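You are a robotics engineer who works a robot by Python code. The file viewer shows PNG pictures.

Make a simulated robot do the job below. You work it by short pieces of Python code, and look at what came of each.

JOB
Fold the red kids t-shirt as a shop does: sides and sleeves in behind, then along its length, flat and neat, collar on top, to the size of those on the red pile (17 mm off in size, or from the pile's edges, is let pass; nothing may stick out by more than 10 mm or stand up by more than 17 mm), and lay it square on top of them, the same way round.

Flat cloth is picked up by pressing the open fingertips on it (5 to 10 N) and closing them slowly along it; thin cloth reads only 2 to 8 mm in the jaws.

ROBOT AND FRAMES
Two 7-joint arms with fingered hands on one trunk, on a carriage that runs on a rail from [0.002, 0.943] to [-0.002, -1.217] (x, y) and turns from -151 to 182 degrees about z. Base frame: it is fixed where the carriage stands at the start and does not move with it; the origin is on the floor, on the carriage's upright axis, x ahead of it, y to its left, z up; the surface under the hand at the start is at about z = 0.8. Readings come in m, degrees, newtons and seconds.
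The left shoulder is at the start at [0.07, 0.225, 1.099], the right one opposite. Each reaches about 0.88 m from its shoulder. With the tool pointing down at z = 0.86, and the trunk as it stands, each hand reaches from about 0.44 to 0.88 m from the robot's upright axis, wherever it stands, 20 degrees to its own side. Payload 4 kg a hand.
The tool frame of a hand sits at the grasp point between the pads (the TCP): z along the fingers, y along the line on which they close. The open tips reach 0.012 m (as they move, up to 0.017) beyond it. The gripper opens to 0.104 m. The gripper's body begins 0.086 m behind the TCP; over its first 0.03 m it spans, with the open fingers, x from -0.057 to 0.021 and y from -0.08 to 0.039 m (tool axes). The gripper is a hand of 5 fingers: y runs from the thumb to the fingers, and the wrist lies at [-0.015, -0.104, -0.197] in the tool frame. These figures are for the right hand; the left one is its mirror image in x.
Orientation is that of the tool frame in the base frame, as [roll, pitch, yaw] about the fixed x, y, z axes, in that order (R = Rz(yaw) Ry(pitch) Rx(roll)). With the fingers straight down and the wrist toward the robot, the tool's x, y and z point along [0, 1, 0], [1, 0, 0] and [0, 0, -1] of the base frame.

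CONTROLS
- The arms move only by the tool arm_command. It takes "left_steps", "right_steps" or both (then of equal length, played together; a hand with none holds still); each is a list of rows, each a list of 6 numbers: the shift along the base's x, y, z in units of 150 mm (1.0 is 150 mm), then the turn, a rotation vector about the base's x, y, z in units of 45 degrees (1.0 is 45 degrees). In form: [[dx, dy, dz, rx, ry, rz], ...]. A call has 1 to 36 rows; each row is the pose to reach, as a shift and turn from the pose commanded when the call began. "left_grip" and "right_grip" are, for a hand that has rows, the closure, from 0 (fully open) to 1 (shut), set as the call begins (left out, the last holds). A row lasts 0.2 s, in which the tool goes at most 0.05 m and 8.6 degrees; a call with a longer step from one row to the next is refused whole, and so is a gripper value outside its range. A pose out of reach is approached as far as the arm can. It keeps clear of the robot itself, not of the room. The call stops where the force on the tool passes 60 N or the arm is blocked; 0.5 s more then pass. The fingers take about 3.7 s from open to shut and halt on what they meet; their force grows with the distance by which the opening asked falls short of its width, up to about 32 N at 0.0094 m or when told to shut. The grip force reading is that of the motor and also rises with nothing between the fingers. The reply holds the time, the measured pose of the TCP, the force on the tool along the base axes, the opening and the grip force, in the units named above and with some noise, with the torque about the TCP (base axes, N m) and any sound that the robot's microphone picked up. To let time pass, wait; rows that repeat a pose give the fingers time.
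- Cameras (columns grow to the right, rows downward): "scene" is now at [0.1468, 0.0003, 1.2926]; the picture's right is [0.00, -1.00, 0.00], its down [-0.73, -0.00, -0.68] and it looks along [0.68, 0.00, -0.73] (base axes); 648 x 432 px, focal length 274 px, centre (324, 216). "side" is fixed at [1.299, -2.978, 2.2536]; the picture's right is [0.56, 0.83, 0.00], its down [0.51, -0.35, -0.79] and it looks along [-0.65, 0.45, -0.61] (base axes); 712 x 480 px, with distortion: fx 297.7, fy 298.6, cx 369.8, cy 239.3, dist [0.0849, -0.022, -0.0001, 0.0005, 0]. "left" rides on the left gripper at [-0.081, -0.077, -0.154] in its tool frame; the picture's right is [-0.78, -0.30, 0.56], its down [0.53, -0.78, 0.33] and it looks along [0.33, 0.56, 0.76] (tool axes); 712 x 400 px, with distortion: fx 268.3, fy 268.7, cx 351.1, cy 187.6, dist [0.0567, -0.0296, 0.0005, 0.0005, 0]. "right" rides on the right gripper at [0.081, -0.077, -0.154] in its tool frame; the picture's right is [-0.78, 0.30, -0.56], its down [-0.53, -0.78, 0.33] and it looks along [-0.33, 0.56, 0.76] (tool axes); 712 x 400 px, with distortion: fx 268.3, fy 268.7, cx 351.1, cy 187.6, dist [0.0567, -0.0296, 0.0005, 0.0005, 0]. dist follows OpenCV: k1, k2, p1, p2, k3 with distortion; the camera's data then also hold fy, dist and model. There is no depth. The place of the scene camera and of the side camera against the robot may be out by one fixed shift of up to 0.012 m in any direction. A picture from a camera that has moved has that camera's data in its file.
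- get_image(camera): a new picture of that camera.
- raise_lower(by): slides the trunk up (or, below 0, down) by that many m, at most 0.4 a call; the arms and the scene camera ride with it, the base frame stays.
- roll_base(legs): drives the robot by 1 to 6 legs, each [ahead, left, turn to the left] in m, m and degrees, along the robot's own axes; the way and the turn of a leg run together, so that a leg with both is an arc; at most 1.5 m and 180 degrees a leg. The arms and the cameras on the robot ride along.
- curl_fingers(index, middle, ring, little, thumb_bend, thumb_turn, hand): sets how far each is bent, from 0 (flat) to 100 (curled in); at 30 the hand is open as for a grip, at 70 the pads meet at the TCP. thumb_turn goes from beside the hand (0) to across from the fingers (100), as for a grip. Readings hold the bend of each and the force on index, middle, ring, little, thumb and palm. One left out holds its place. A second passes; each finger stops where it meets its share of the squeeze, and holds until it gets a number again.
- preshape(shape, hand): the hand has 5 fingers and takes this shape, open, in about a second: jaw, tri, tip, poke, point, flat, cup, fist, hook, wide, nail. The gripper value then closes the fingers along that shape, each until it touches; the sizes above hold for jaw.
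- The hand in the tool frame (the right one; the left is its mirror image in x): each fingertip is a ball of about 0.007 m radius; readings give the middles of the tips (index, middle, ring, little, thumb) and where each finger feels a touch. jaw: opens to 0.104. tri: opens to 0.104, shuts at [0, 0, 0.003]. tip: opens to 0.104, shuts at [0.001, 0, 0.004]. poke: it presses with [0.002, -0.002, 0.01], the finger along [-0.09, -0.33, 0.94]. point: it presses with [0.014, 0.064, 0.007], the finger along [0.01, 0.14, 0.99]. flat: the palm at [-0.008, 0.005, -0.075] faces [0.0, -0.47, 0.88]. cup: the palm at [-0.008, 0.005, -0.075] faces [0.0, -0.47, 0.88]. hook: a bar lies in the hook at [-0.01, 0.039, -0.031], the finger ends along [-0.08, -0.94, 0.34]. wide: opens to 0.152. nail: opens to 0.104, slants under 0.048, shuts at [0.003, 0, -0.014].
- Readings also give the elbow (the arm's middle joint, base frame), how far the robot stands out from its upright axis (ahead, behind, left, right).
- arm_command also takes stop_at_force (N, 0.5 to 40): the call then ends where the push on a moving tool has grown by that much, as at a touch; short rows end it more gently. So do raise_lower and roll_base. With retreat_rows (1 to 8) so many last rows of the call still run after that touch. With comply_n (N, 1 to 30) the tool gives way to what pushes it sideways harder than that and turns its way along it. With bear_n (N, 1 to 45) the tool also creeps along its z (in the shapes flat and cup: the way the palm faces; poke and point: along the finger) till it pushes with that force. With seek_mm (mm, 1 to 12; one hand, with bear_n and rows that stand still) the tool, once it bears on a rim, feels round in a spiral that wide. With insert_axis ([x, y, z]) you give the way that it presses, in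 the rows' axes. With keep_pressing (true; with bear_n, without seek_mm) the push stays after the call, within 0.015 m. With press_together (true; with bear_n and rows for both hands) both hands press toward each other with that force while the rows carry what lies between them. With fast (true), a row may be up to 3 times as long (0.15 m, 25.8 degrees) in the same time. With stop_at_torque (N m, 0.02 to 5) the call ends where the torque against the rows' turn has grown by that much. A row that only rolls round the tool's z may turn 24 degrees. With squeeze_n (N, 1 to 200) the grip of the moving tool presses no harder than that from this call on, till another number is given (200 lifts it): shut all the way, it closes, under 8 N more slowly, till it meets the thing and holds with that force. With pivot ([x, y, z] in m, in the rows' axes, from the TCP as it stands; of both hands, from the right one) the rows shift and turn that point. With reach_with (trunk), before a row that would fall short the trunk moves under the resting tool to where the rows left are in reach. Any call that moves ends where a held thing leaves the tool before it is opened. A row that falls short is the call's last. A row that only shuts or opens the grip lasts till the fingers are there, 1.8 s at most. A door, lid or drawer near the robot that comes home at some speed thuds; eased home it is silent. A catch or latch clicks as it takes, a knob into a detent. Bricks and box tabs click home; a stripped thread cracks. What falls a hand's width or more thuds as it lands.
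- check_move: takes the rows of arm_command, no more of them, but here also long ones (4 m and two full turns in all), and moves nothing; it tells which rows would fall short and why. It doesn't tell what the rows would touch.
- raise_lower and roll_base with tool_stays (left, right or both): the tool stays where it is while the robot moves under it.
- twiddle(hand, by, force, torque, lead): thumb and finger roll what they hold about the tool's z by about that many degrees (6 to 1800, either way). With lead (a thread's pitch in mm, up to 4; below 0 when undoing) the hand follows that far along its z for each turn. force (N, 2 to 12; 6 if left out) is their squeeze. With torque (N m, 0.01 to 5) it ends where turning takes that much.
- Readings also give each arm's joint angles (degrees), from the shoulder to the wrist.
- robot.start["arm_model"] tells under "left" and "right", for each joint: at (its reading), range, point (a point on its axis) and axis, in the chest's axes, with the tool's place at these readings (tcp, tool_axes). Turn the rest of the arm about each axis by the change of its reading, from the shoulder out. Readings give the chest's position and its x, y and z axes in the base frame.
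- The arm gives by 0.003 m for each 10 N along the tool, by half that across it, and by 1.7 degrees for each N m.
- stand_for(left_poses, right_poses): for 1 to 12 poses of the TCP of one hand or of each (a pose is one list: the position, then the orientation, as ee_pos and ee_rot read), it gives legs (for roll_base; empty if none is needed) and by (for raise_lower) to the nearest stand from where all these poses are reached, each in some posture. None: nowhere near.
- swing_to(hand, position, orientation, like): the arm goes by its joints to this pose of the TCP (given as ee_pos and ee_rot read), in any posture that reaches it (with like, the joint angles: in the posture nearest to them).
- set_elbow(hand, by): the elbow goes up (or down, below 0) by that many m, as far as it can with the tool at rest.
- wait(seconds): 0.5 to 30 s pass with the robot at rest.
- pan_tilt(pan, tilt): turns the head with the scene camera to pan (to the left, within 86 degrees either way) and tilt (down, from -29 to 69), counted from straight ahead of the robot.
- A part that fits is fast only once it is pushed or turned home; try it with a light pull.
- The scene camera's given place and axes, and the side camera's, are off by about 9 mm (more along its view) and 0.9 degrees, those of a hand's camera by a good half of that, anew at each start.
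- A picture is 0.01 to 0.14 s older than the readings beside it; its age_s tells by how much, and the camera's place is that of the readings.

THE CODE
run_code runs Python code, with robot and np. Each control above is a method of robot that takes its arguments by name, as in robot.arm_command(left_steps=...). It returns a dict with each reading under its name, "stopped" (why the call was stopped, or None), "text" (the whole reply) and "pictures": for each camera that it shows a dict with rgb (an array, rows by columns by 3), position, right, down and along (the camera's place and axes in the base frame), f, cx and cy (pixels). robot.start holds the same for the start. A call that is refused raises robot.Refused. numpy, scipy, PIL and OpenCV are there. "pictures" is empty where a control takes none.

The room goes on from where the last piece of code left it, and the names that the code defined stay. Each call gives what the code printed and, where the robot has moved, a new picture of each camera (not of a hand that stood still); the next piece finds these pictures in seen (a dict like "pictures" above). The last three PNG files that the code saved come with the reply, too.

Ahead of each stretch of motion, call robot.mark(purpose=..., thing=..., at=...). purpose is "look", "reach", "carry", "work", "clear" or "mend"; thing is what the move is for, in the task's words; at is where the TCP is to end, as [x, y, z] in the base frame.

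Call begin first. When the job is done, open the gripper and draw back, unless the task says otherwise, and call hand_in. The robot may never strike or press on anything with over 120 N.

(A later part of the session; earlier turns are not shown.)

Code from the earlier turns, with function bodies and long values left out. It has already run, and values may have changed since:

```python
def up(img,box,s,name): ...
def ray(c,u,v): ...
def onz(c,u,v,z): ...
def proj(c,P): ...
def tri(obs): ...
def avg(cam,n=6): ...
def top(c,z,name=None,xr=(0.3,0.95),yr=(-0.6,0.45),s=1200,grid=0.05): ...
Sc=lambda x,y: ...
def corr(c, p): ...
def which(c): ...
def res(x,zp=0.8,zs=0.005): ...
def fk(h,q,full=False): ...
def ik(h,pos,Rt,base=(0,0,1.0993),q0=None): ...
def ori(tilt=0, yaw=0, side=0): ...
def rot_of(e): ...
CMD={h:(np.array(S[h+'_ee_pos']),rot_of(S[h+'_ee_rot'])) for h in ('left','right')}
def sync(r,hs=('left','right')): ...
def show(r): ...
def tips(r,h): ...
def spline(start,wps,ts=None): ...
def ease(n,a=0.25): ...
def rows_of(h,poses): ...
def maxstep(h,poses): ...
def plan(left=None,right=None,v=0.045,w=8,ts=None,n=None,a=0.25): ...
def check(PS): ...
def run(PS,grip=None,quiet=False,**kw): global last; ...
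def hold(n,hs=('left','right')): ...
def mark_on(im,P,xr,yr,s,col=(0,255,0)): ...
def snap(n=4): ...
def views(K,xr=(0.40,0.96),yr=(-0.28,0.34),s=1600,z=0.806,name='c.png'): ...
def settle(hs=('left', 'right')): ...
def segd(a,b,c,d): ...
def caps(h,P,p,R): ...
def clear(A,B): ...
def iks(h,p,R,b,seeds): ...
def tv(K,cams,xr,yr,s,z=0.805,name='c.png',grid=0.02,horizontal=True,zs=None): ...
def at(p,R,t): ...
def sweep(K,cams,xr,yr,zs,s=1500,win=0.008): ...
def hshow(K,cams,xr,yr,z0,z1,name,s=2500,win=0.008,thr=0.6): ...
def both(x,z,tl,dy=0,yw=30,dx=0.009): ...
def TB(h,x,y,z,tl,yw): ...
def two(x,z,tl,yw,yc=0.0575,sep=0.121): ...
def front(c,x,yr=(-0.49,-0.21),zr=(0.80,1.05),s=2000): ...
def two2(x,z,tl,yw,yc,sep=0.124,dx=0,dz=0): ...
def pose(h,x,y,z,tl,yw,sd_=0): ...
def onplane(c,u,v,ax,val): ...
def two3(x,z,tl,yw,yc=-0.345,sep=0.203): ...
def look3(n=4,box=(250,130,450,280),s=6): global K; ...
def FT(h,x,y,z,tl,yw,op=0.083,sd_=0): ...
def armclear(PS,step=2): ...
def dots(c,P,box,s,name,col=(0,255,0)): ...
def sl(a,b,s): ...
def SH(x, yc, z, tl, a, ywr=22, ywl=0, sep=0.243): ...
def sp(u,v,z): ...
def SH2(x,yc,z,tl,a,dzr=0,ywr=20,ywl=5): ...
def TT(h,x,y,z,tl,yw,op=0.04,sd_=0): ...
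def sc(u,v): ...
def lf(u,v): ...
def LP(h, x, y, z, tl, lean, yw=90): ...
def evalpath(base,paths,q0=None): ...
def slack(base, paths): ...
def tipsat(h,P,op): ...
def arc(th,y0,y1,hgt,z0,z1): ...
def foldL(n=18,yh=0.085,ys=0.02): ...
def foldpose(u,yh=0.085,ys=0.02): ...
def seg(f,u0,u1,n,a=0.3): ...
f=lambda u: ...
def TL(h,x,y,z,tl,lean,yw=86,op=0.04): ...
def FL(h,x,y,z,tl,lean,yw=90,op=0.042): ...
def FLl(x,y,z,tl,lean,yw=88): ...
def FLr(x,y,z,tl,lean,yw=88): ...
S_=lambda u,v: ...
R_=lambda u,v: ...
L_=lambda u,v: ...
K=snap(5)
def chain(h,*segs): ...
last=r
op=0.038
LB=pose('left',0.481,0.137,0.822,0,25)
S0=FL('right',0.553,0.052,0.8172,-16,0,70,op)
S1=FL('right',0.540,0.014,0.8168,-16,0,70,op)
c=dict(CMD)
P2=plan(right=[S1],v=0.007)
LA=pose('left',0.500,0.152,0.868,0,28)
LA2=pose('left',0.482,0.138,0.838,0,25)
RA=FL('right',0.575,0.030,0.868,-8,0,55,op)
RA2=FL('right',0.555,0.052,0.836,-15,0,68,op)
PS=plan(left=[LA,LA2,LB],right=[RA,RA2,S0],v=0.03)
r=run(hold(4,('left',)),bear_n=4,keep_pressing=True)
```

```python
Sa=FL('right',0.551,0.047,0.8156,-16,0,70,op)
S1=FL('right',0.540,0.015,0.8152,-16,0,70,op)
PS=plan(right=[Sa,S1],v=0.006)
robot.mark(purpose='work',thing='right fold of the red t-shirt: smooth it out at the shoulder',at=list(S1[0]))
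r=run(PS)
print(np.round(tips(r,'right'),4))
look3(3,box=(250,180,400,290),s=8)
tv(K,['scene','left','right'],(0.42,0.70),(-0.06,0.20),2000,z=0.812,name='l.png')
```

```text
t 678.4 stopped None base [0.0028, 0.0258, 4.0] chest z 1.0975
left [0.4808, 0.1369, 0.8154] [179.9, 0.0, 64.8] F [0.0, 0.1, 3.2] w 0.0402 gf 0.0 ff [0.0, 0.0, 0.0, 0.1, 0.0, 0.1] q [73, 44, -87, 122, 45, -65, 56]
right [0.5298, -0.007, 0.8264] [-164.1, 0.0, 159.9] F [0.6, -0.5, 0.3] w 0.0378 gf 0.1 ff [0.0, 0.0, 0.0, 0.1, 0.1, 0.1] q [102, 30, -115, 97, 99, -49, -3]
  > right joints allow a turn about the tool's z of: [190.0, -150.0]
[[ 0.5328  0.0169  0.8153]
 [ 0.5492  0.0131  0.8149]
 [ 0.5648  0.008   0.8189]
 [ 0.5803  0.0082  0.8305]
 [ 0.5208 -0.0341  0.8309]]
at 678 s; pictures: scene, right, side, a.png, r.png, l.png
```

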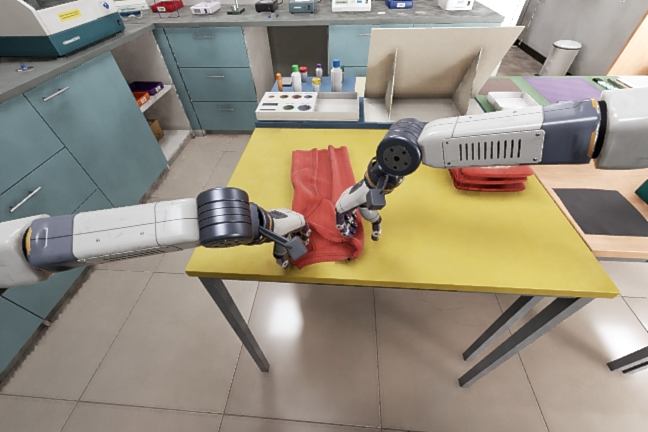

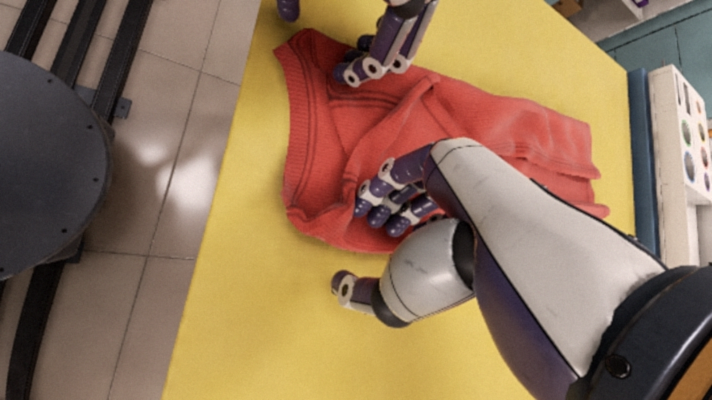

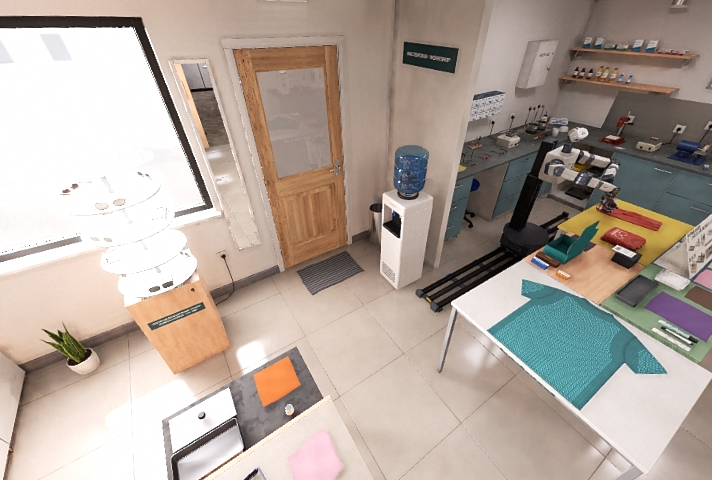

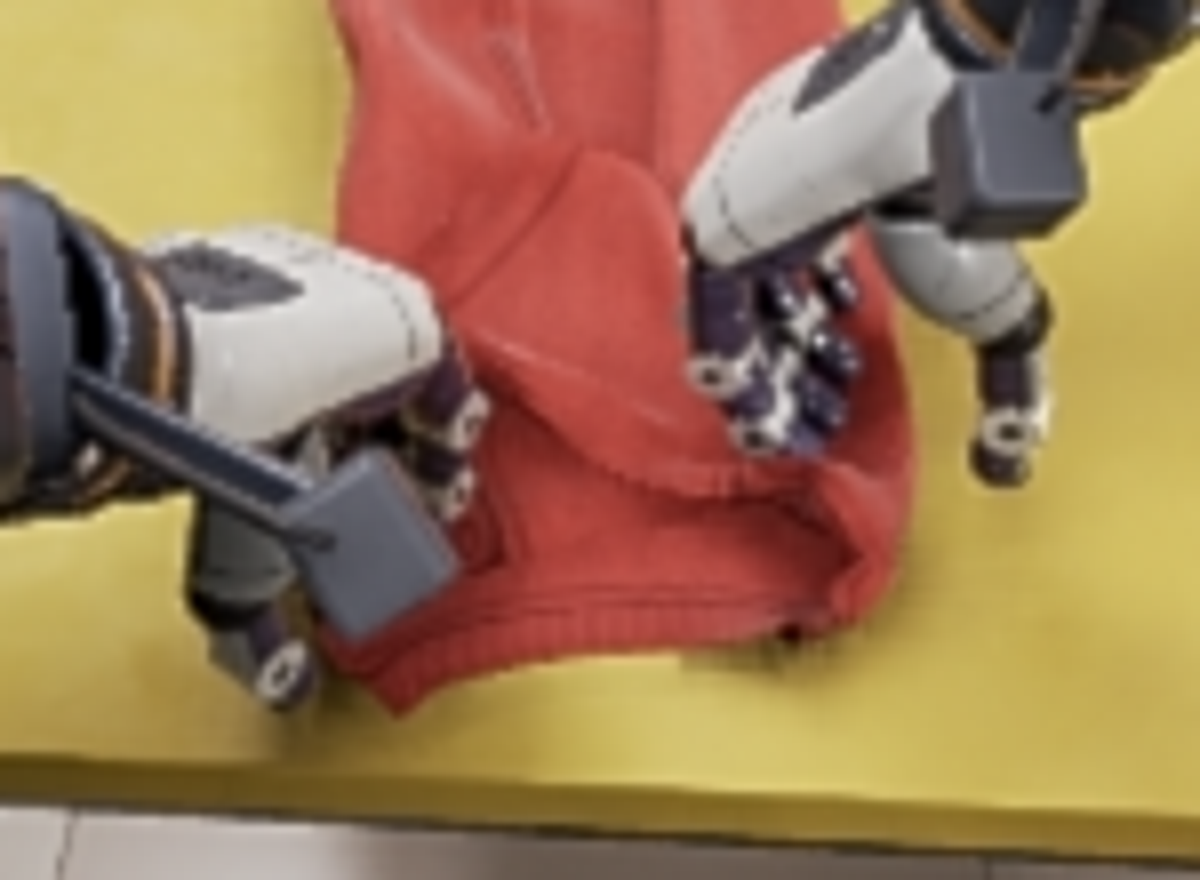

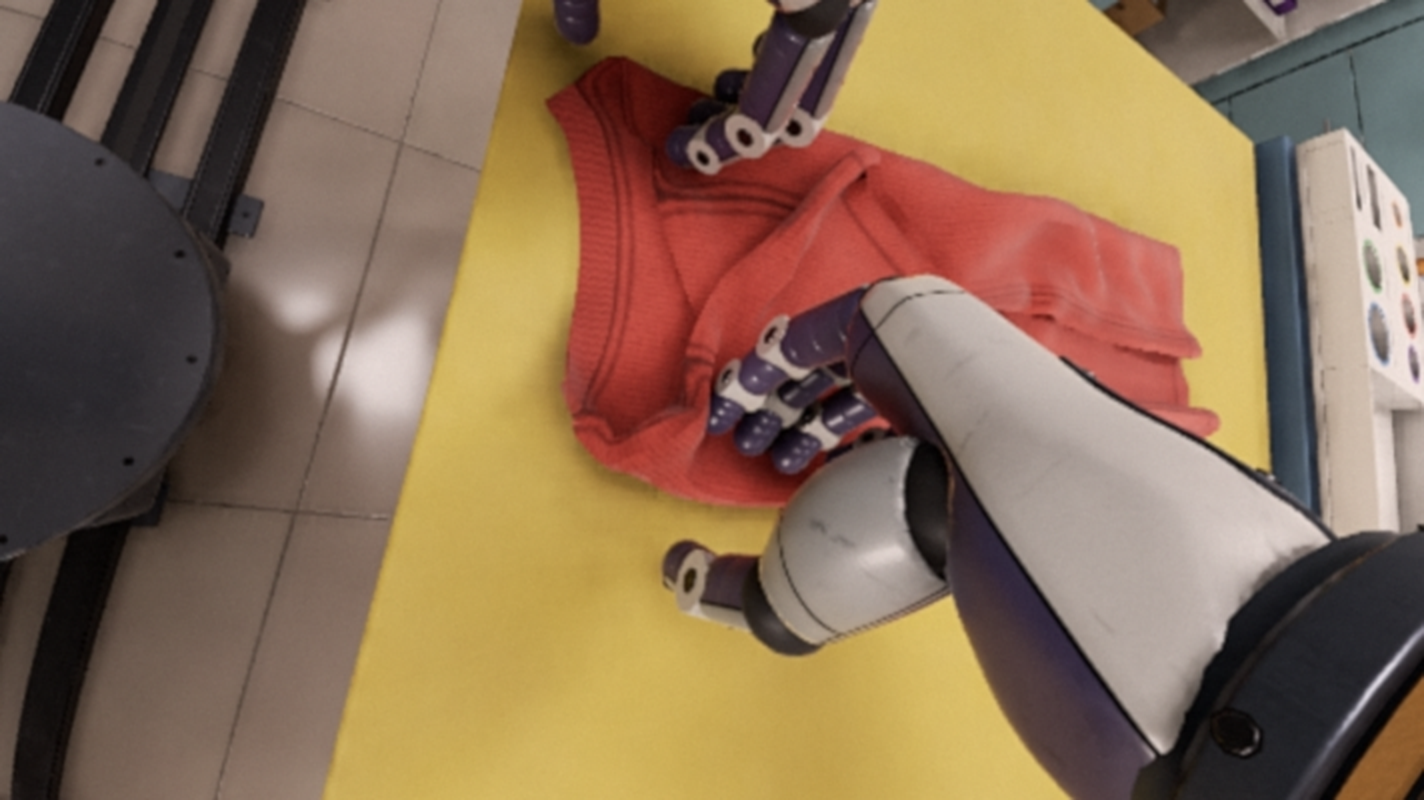

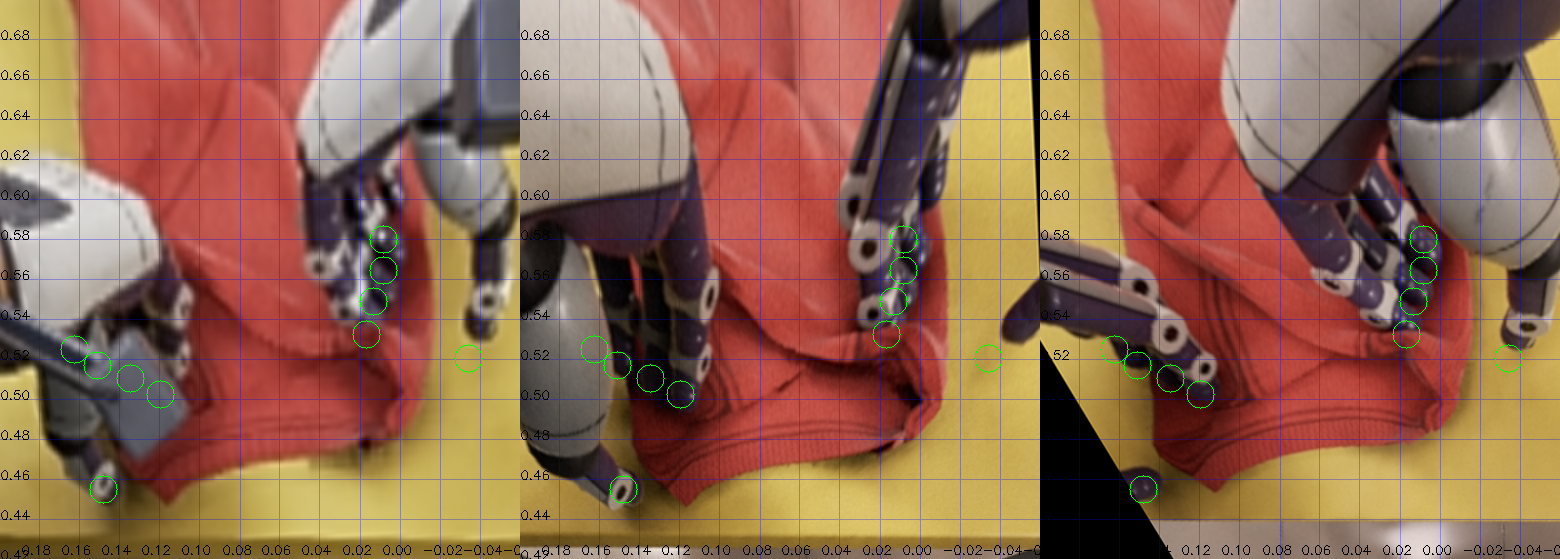

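```python
op=0.038
Ra=FL('right',0.534,0.013,0.8160,-12,0,50,op)
Rb=FL('right',0.526,0.010,0.8150,-1,0,32,op)
print(np.round(Rb[0],3),np.round(tipsat('right',Rb,op),3).tolist())
PS=plan(right=[Ra,Rb],v=0.01,w=6)
check(PS); print(armclear(PS))
robot.mark(purpose='reach',thing='right shoulder of the red t-shirt',at=list(Rb[0]))
r=run(PS)
print(np.round(tips(r,'right'),4))
look3(3,box=(250,180,400,290),s=8)
tv(K,['scene','left','right'],(0.42,0.70),(-0.06,0.20),2000,z=0.812,name='a.png')
```

```text
[ 0.502 -0.002  0.819] [[0.522, 0.017, 0.815], [0.531, 0.003, 0.815], [0.54, -0.011, 0.819], [0.479, -0.016, 0.817]]
9 rows: every row is in reach
right fingertips at the last pose, as now bent (base frame): [[0.521, 0.017, 0.815], [0.531, 0.003, 0.815], [0.54, -0.011, 0.819], [0.549, -0.022, 0.831], [0.479, -0.018, 0.817]]
[np.float64(0.067), np.float64(0.059), np.float64(0.044), np.float64(0.03), np.float64(0.022), np.float64(0.022)]
t 680.7 stopped None base [0.0028, 0.0258, 4.0] chest z 1.0984
left [0.4808, 0.1367, 0.8156] [179.8, 0.1, 64.8] F [-0.1, -0.1, 4.8] w 0.0384 gf 0.1 ff [0.1, 0.0, 0.1, 0.1, 0.0, 0.0] q [73, 44, -87, 122, 45, -65, 56]
right [0.5022, -0.0013, 0.82] [-179.0, 0.2, 122.0] F [1.1, -0.7, 0.2] w 0.0378 gf 0.1 ff [0.0, 0.0, 0.1, 0.0, 0.0, 0.1] q [102, 36, -118, 119, 50, -50, 74]
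  > right joints allow a turn about the tool's z of: [120.0, -30.0]
[[ 0.5222  0.0184  0.8151]
 [ 0.5316  0.0037  0.8155]
 [ 0.5399 -0.0104  0.8195]
 [ 0.5496 -0.0214  0.8322]
 [ 0.4783 -0.0173  0.817 ]]
at 681 s; pictures: scene, right, side, l.png, r.png, a.png
```

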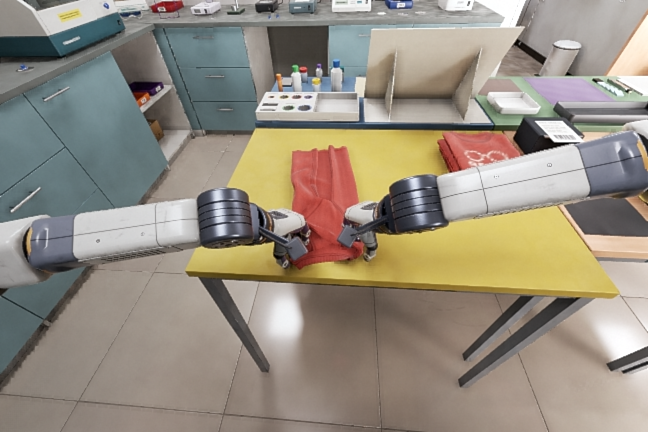

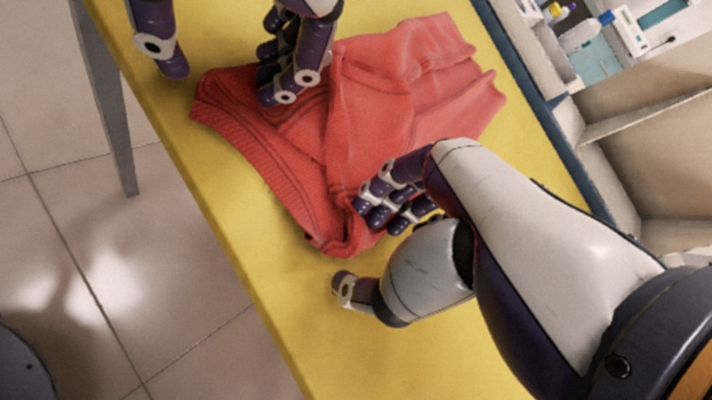

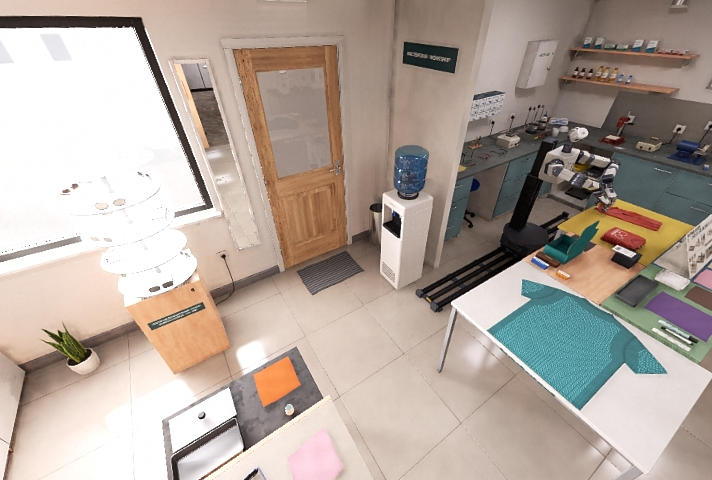

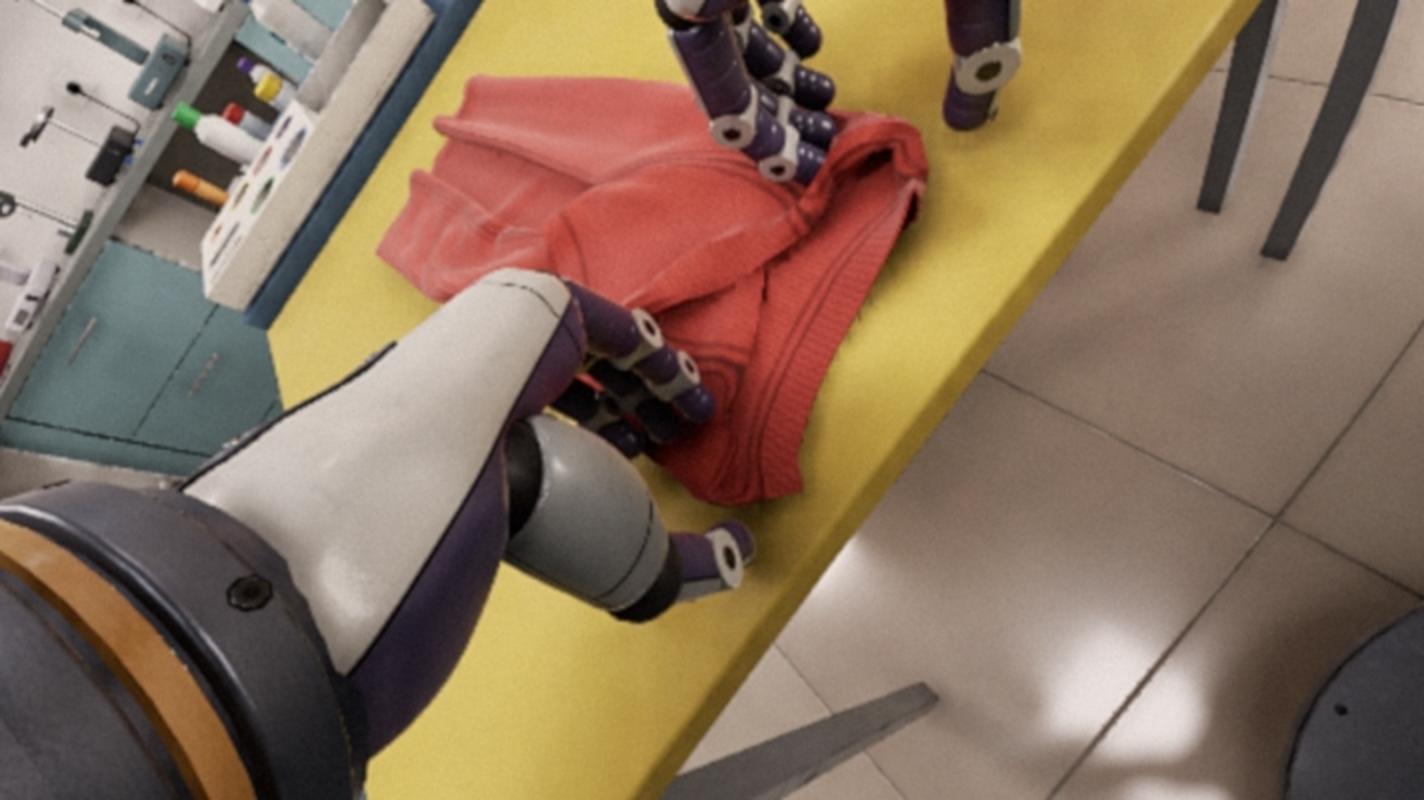

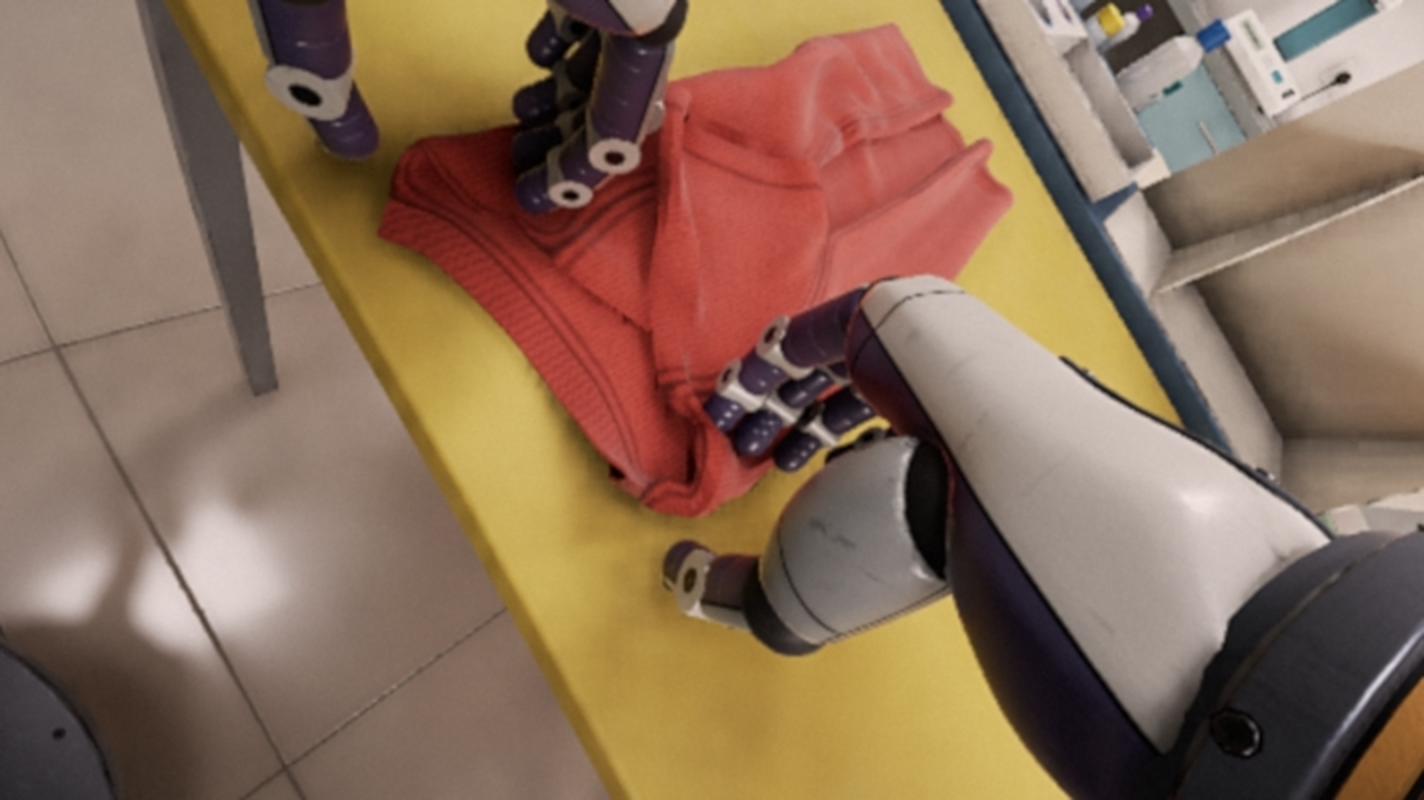

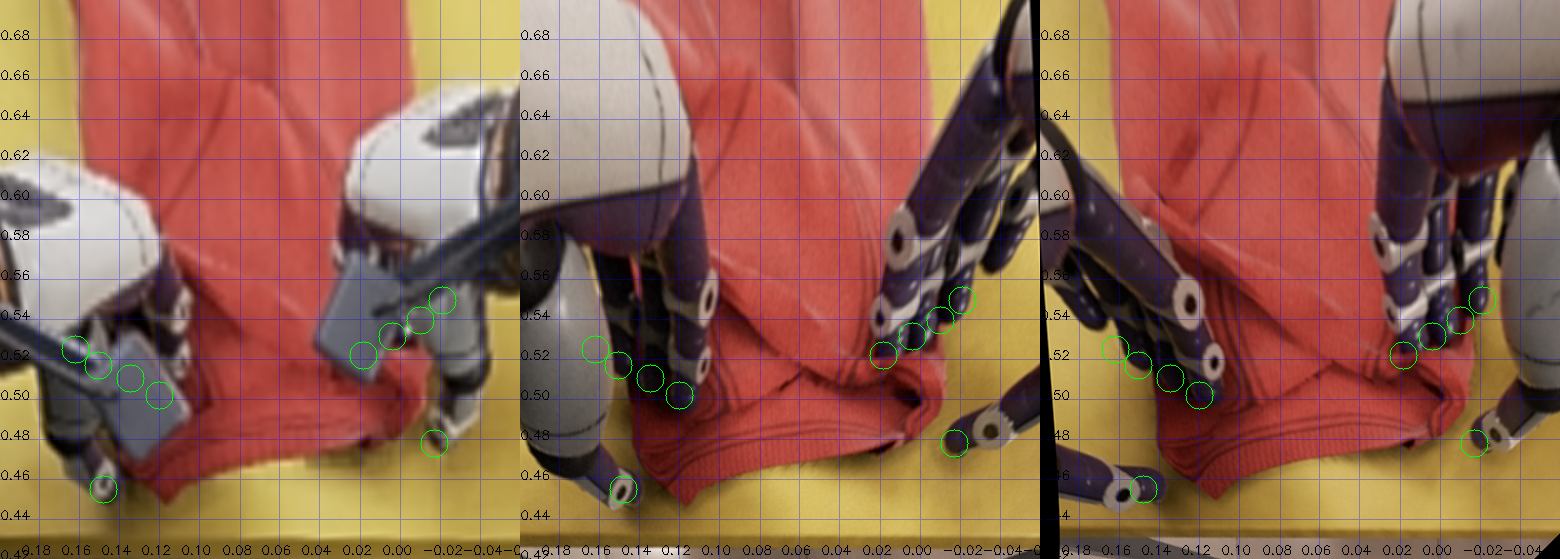

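```python
sync(last)
robot.mark(purpose='reach',thing='both shoulders of the red t-shirt: pinch them',at=[0.502,-0.001,0.815])
r=run(hold(5),bear_n=6.5,quiet=True)
print(r['left_ee_pos'],r['right_ee_pos'],r['left_wrist_force'],r['right_wrist_force'])
r=run(hold(10),grip=1,bear_n=6.5)
print(np.round(tips(r,'left'),4));print(np.round(tips(r,'right'),4))
look3(3,box=(250,130,400,290),s=6)
tv(K,['scene','left','right'],(0.42,0.92),(-0.06,0.24),1800,z=0.812,name='a.png')
```

```text
[0.4812, 0.137, 0.815] [0.5026, -0.0012, 0.8154] [1.0, 0.7, 7.7] [0.9, -0.7, 6.1]
t 686.2 stopped None base [0.0028, 0.0258, 4.0] chest z 1.0984
left [0.4812, 0.1364, 0.8136] [179.8, 0.1, 64.8] F [1.2, -1.3, 6.8] w 0.0 gf 32.2 ff [0.0, 0.0, 0.0, 0.0, 0.0, 0.0] q [73, 44, -87, 122, 45, -65, 55]
right [0.5023, -0.0007, 0.816] [-179.3, 0.2, 122.2] F [1.2, 0.4, 6.7] w 0.0 gf 32.5 ff [0.0, 0.0, 0.0, 0.0, 0.0, 0.0] q [101, 36, -118, 119, 49, -50, 74]
  > left joints allow a turn about the tool's z of: [210.0, -120.0]
  > right joints allow a turn about the tool's z of: [120.0, -30.0]
[[0.4794 0.1297 0.8109]
 [0.4832 0.1463 0.8104]
 [0.4935 0.162  0.8124]
 [0.5018 0.174  0.8252]
 [0.4834 0.1368 0.8135]]
[[ 0.5035  0.0083  0.8109]
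 [ 0.5129 -0.009   0.8127]
 [ 0.5172 -0.0244  0.816 ]
 [ 0.5261 -0.0361  0.8285]
 [ 0.4962 -0.0048  0.8117]]
at 686 s; pictures: scene, right, left, side, l.png, r.png, a.png
```

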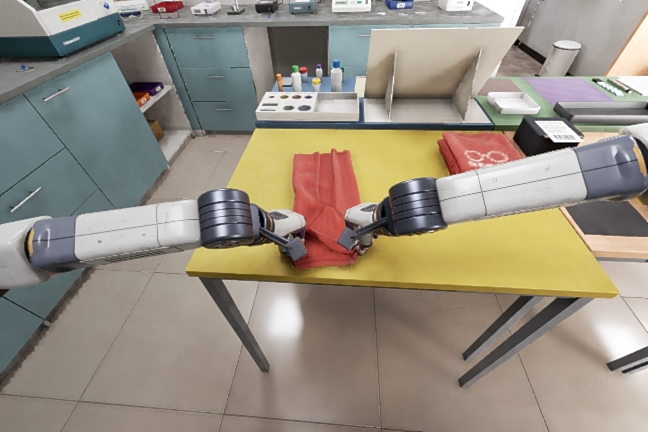

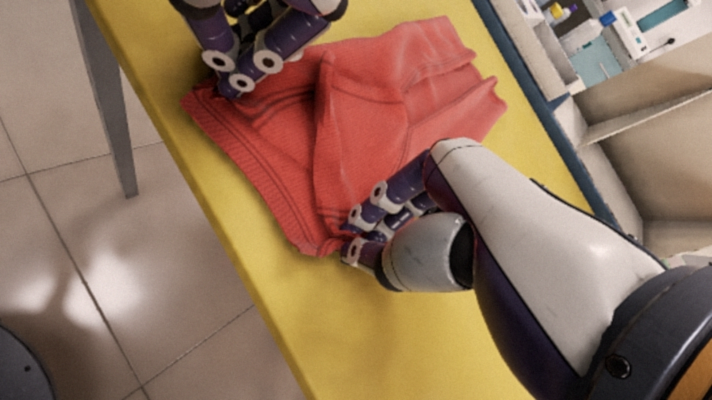

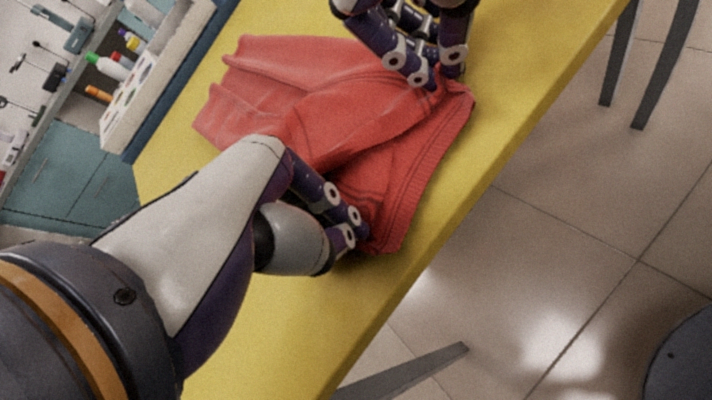

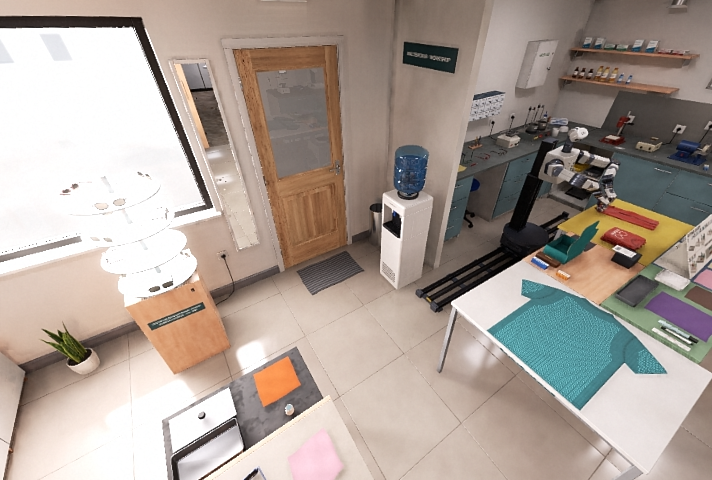

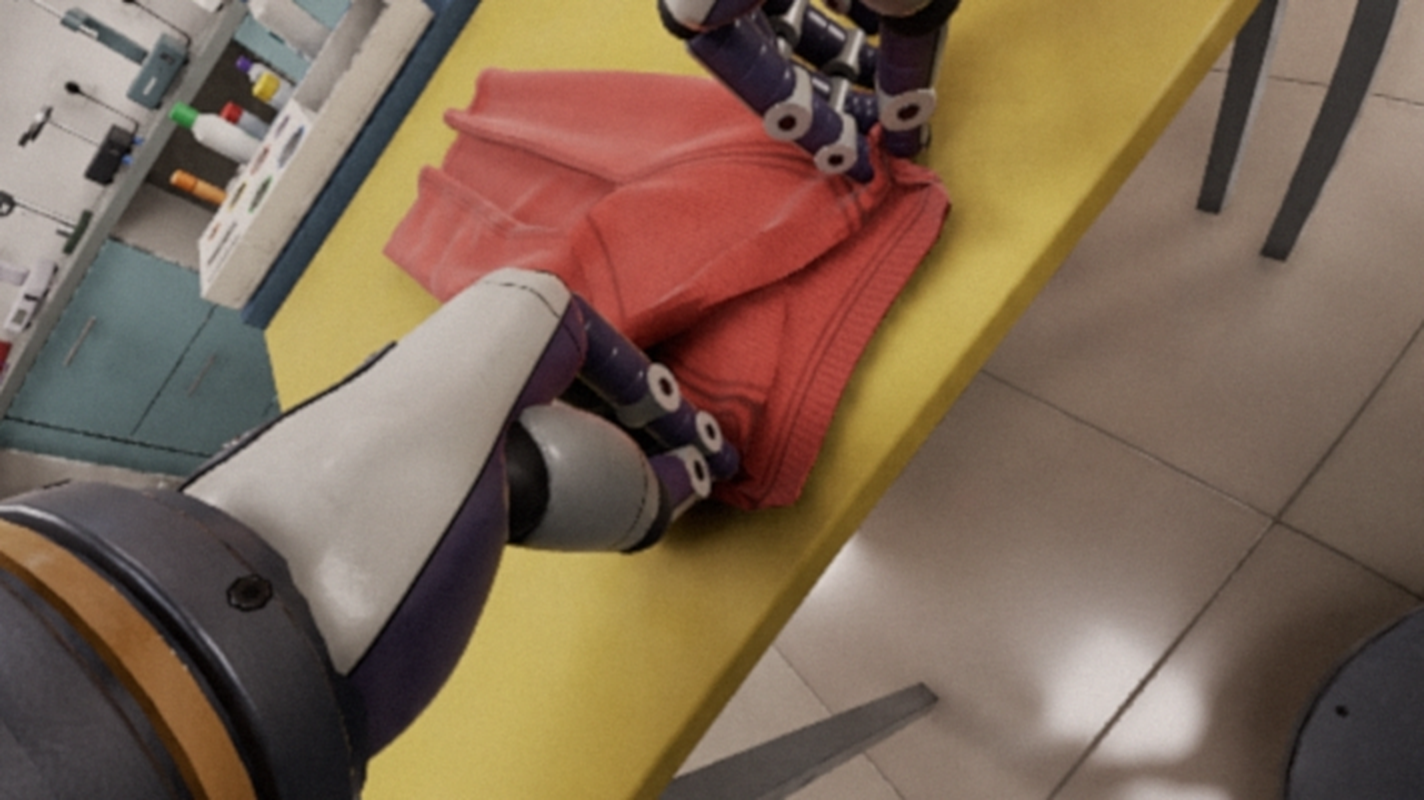

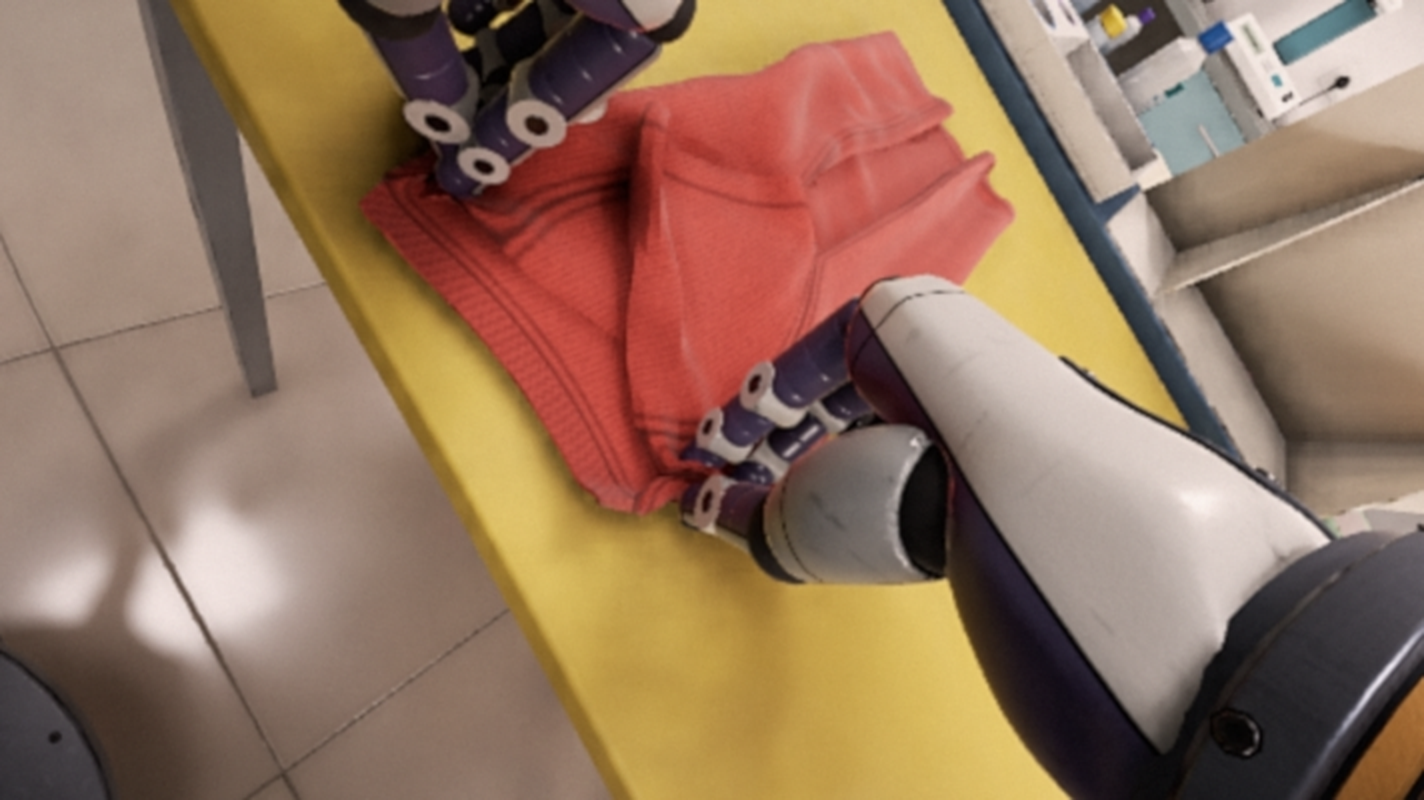

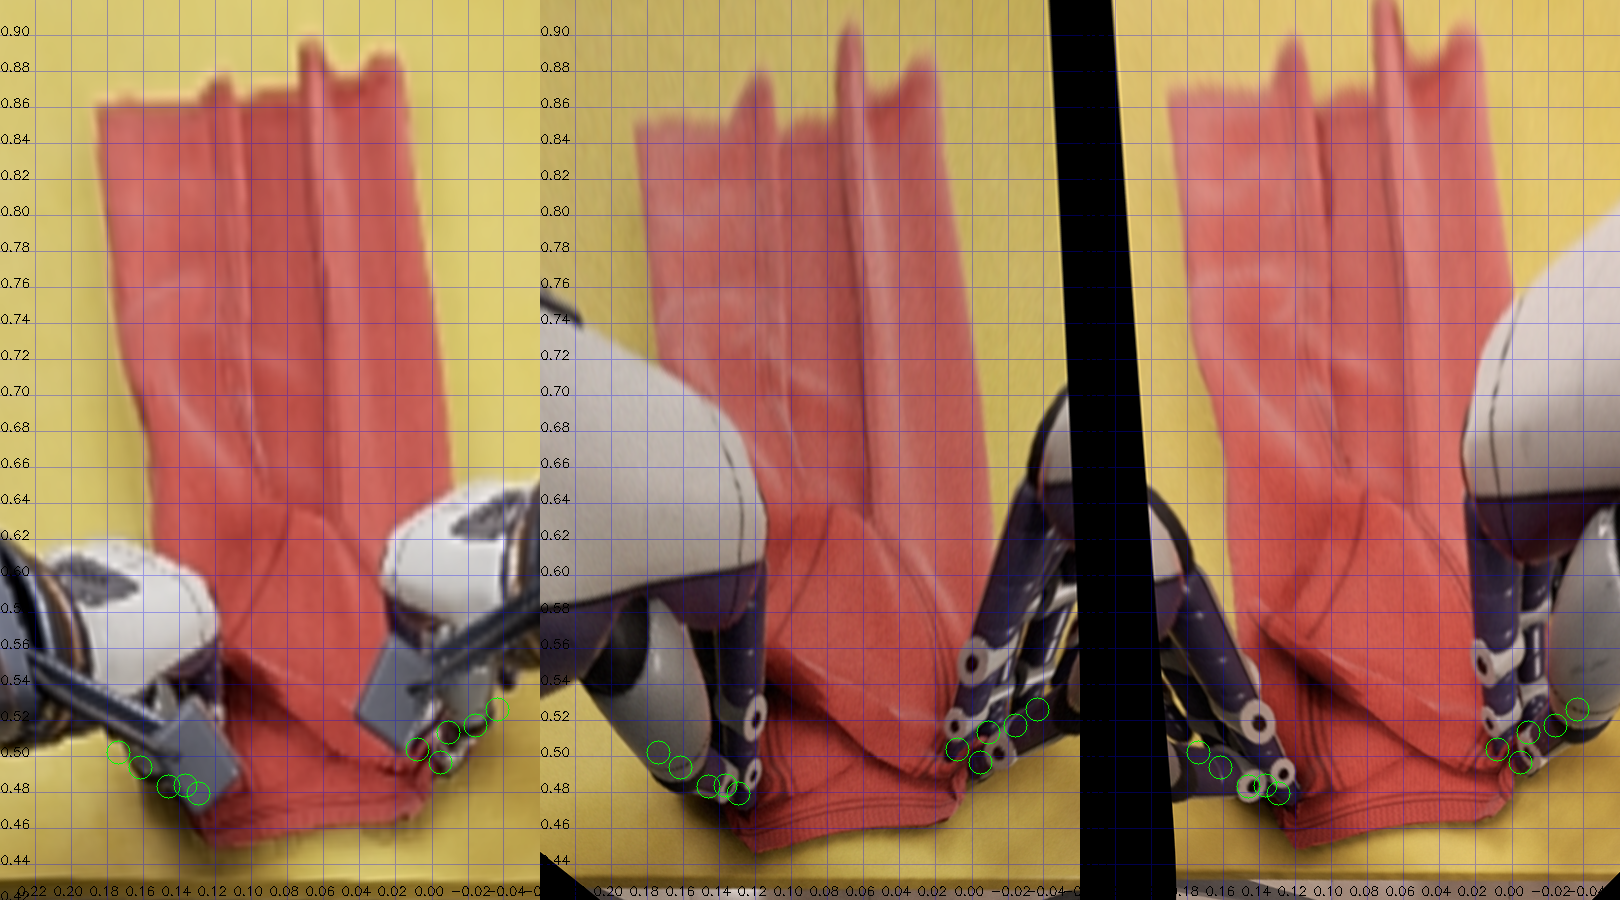

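```python
ANG=np.radians(5.5); UU=np.array([np.cos(ANG),np.sin(ANG),0]); VV=np.array([-np.sin(ANG),np.cos(ANG),0])
P0={h:np.array(last[h+'_ee_pos'])*[1,1,0] for h in ('left','right')}
def sh(ds,z,tl=0,yl=25,yr=32,dv=0,dsep=0):
    return {'left':pose('left',*(P0['left']+UU*ds+VV*(dv+dsep/2)+[0,0,z]),tl,yl),'right':pose('right',*(P0['right']+UU*ds+VV*(dv-dsep/2)+[0,0,z]),tl,yr)}
def both(wps,**kw): return plan(left=[w['left'] for w in wps],right=[w['right'] for w in wps],**kw)
for h in CMD: CMD[h]=(CMD[h][0]-[0,0,0.002],CMD[h][1])
PS=both([sh(0,0.858)],v=0.012)
robot.mark(purpose='work',thing='red t-shirt: fold it along its length, collar over the hem',at=[0.74,0.16,0.84])
r=run(PS); settle()
look3(3,box=(250,130,400,290),s=6)
```

```text
t 687.7 stopped None base [0.0028, 0.0258, 4.0] chest z 1.0983
left [0.4808, 0.1364, 0.8568] [-179.9, 0.1, 65.3] F [0.1, -0.1, 0.0] w 0.0 gf 8.3 ff [0.1, 0.0, 0.0, 0.1, 0.0, 0.1] q [77, 44, -84, 124, 51, -70, 55]
right [0.5026, -0.0014, 0.8567] [-179.7, 0.0, 121.7] F [1.0, -0.7, -0.1] w 0.0 gf 31.9 ff [0.0, 0.0, 0.1, 0.0, 0.0, 0.0] q [105, 37, -116, 121, 55, -52, 71]
  > left joints allow a turn about the tool's z of: [210.0, -120.0]
  > right joints allow a turn about the tool's z of: [120.0, -30.0]
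at 688 s; pictures: scene, right, left, side, a.png, l.png, r.png
```

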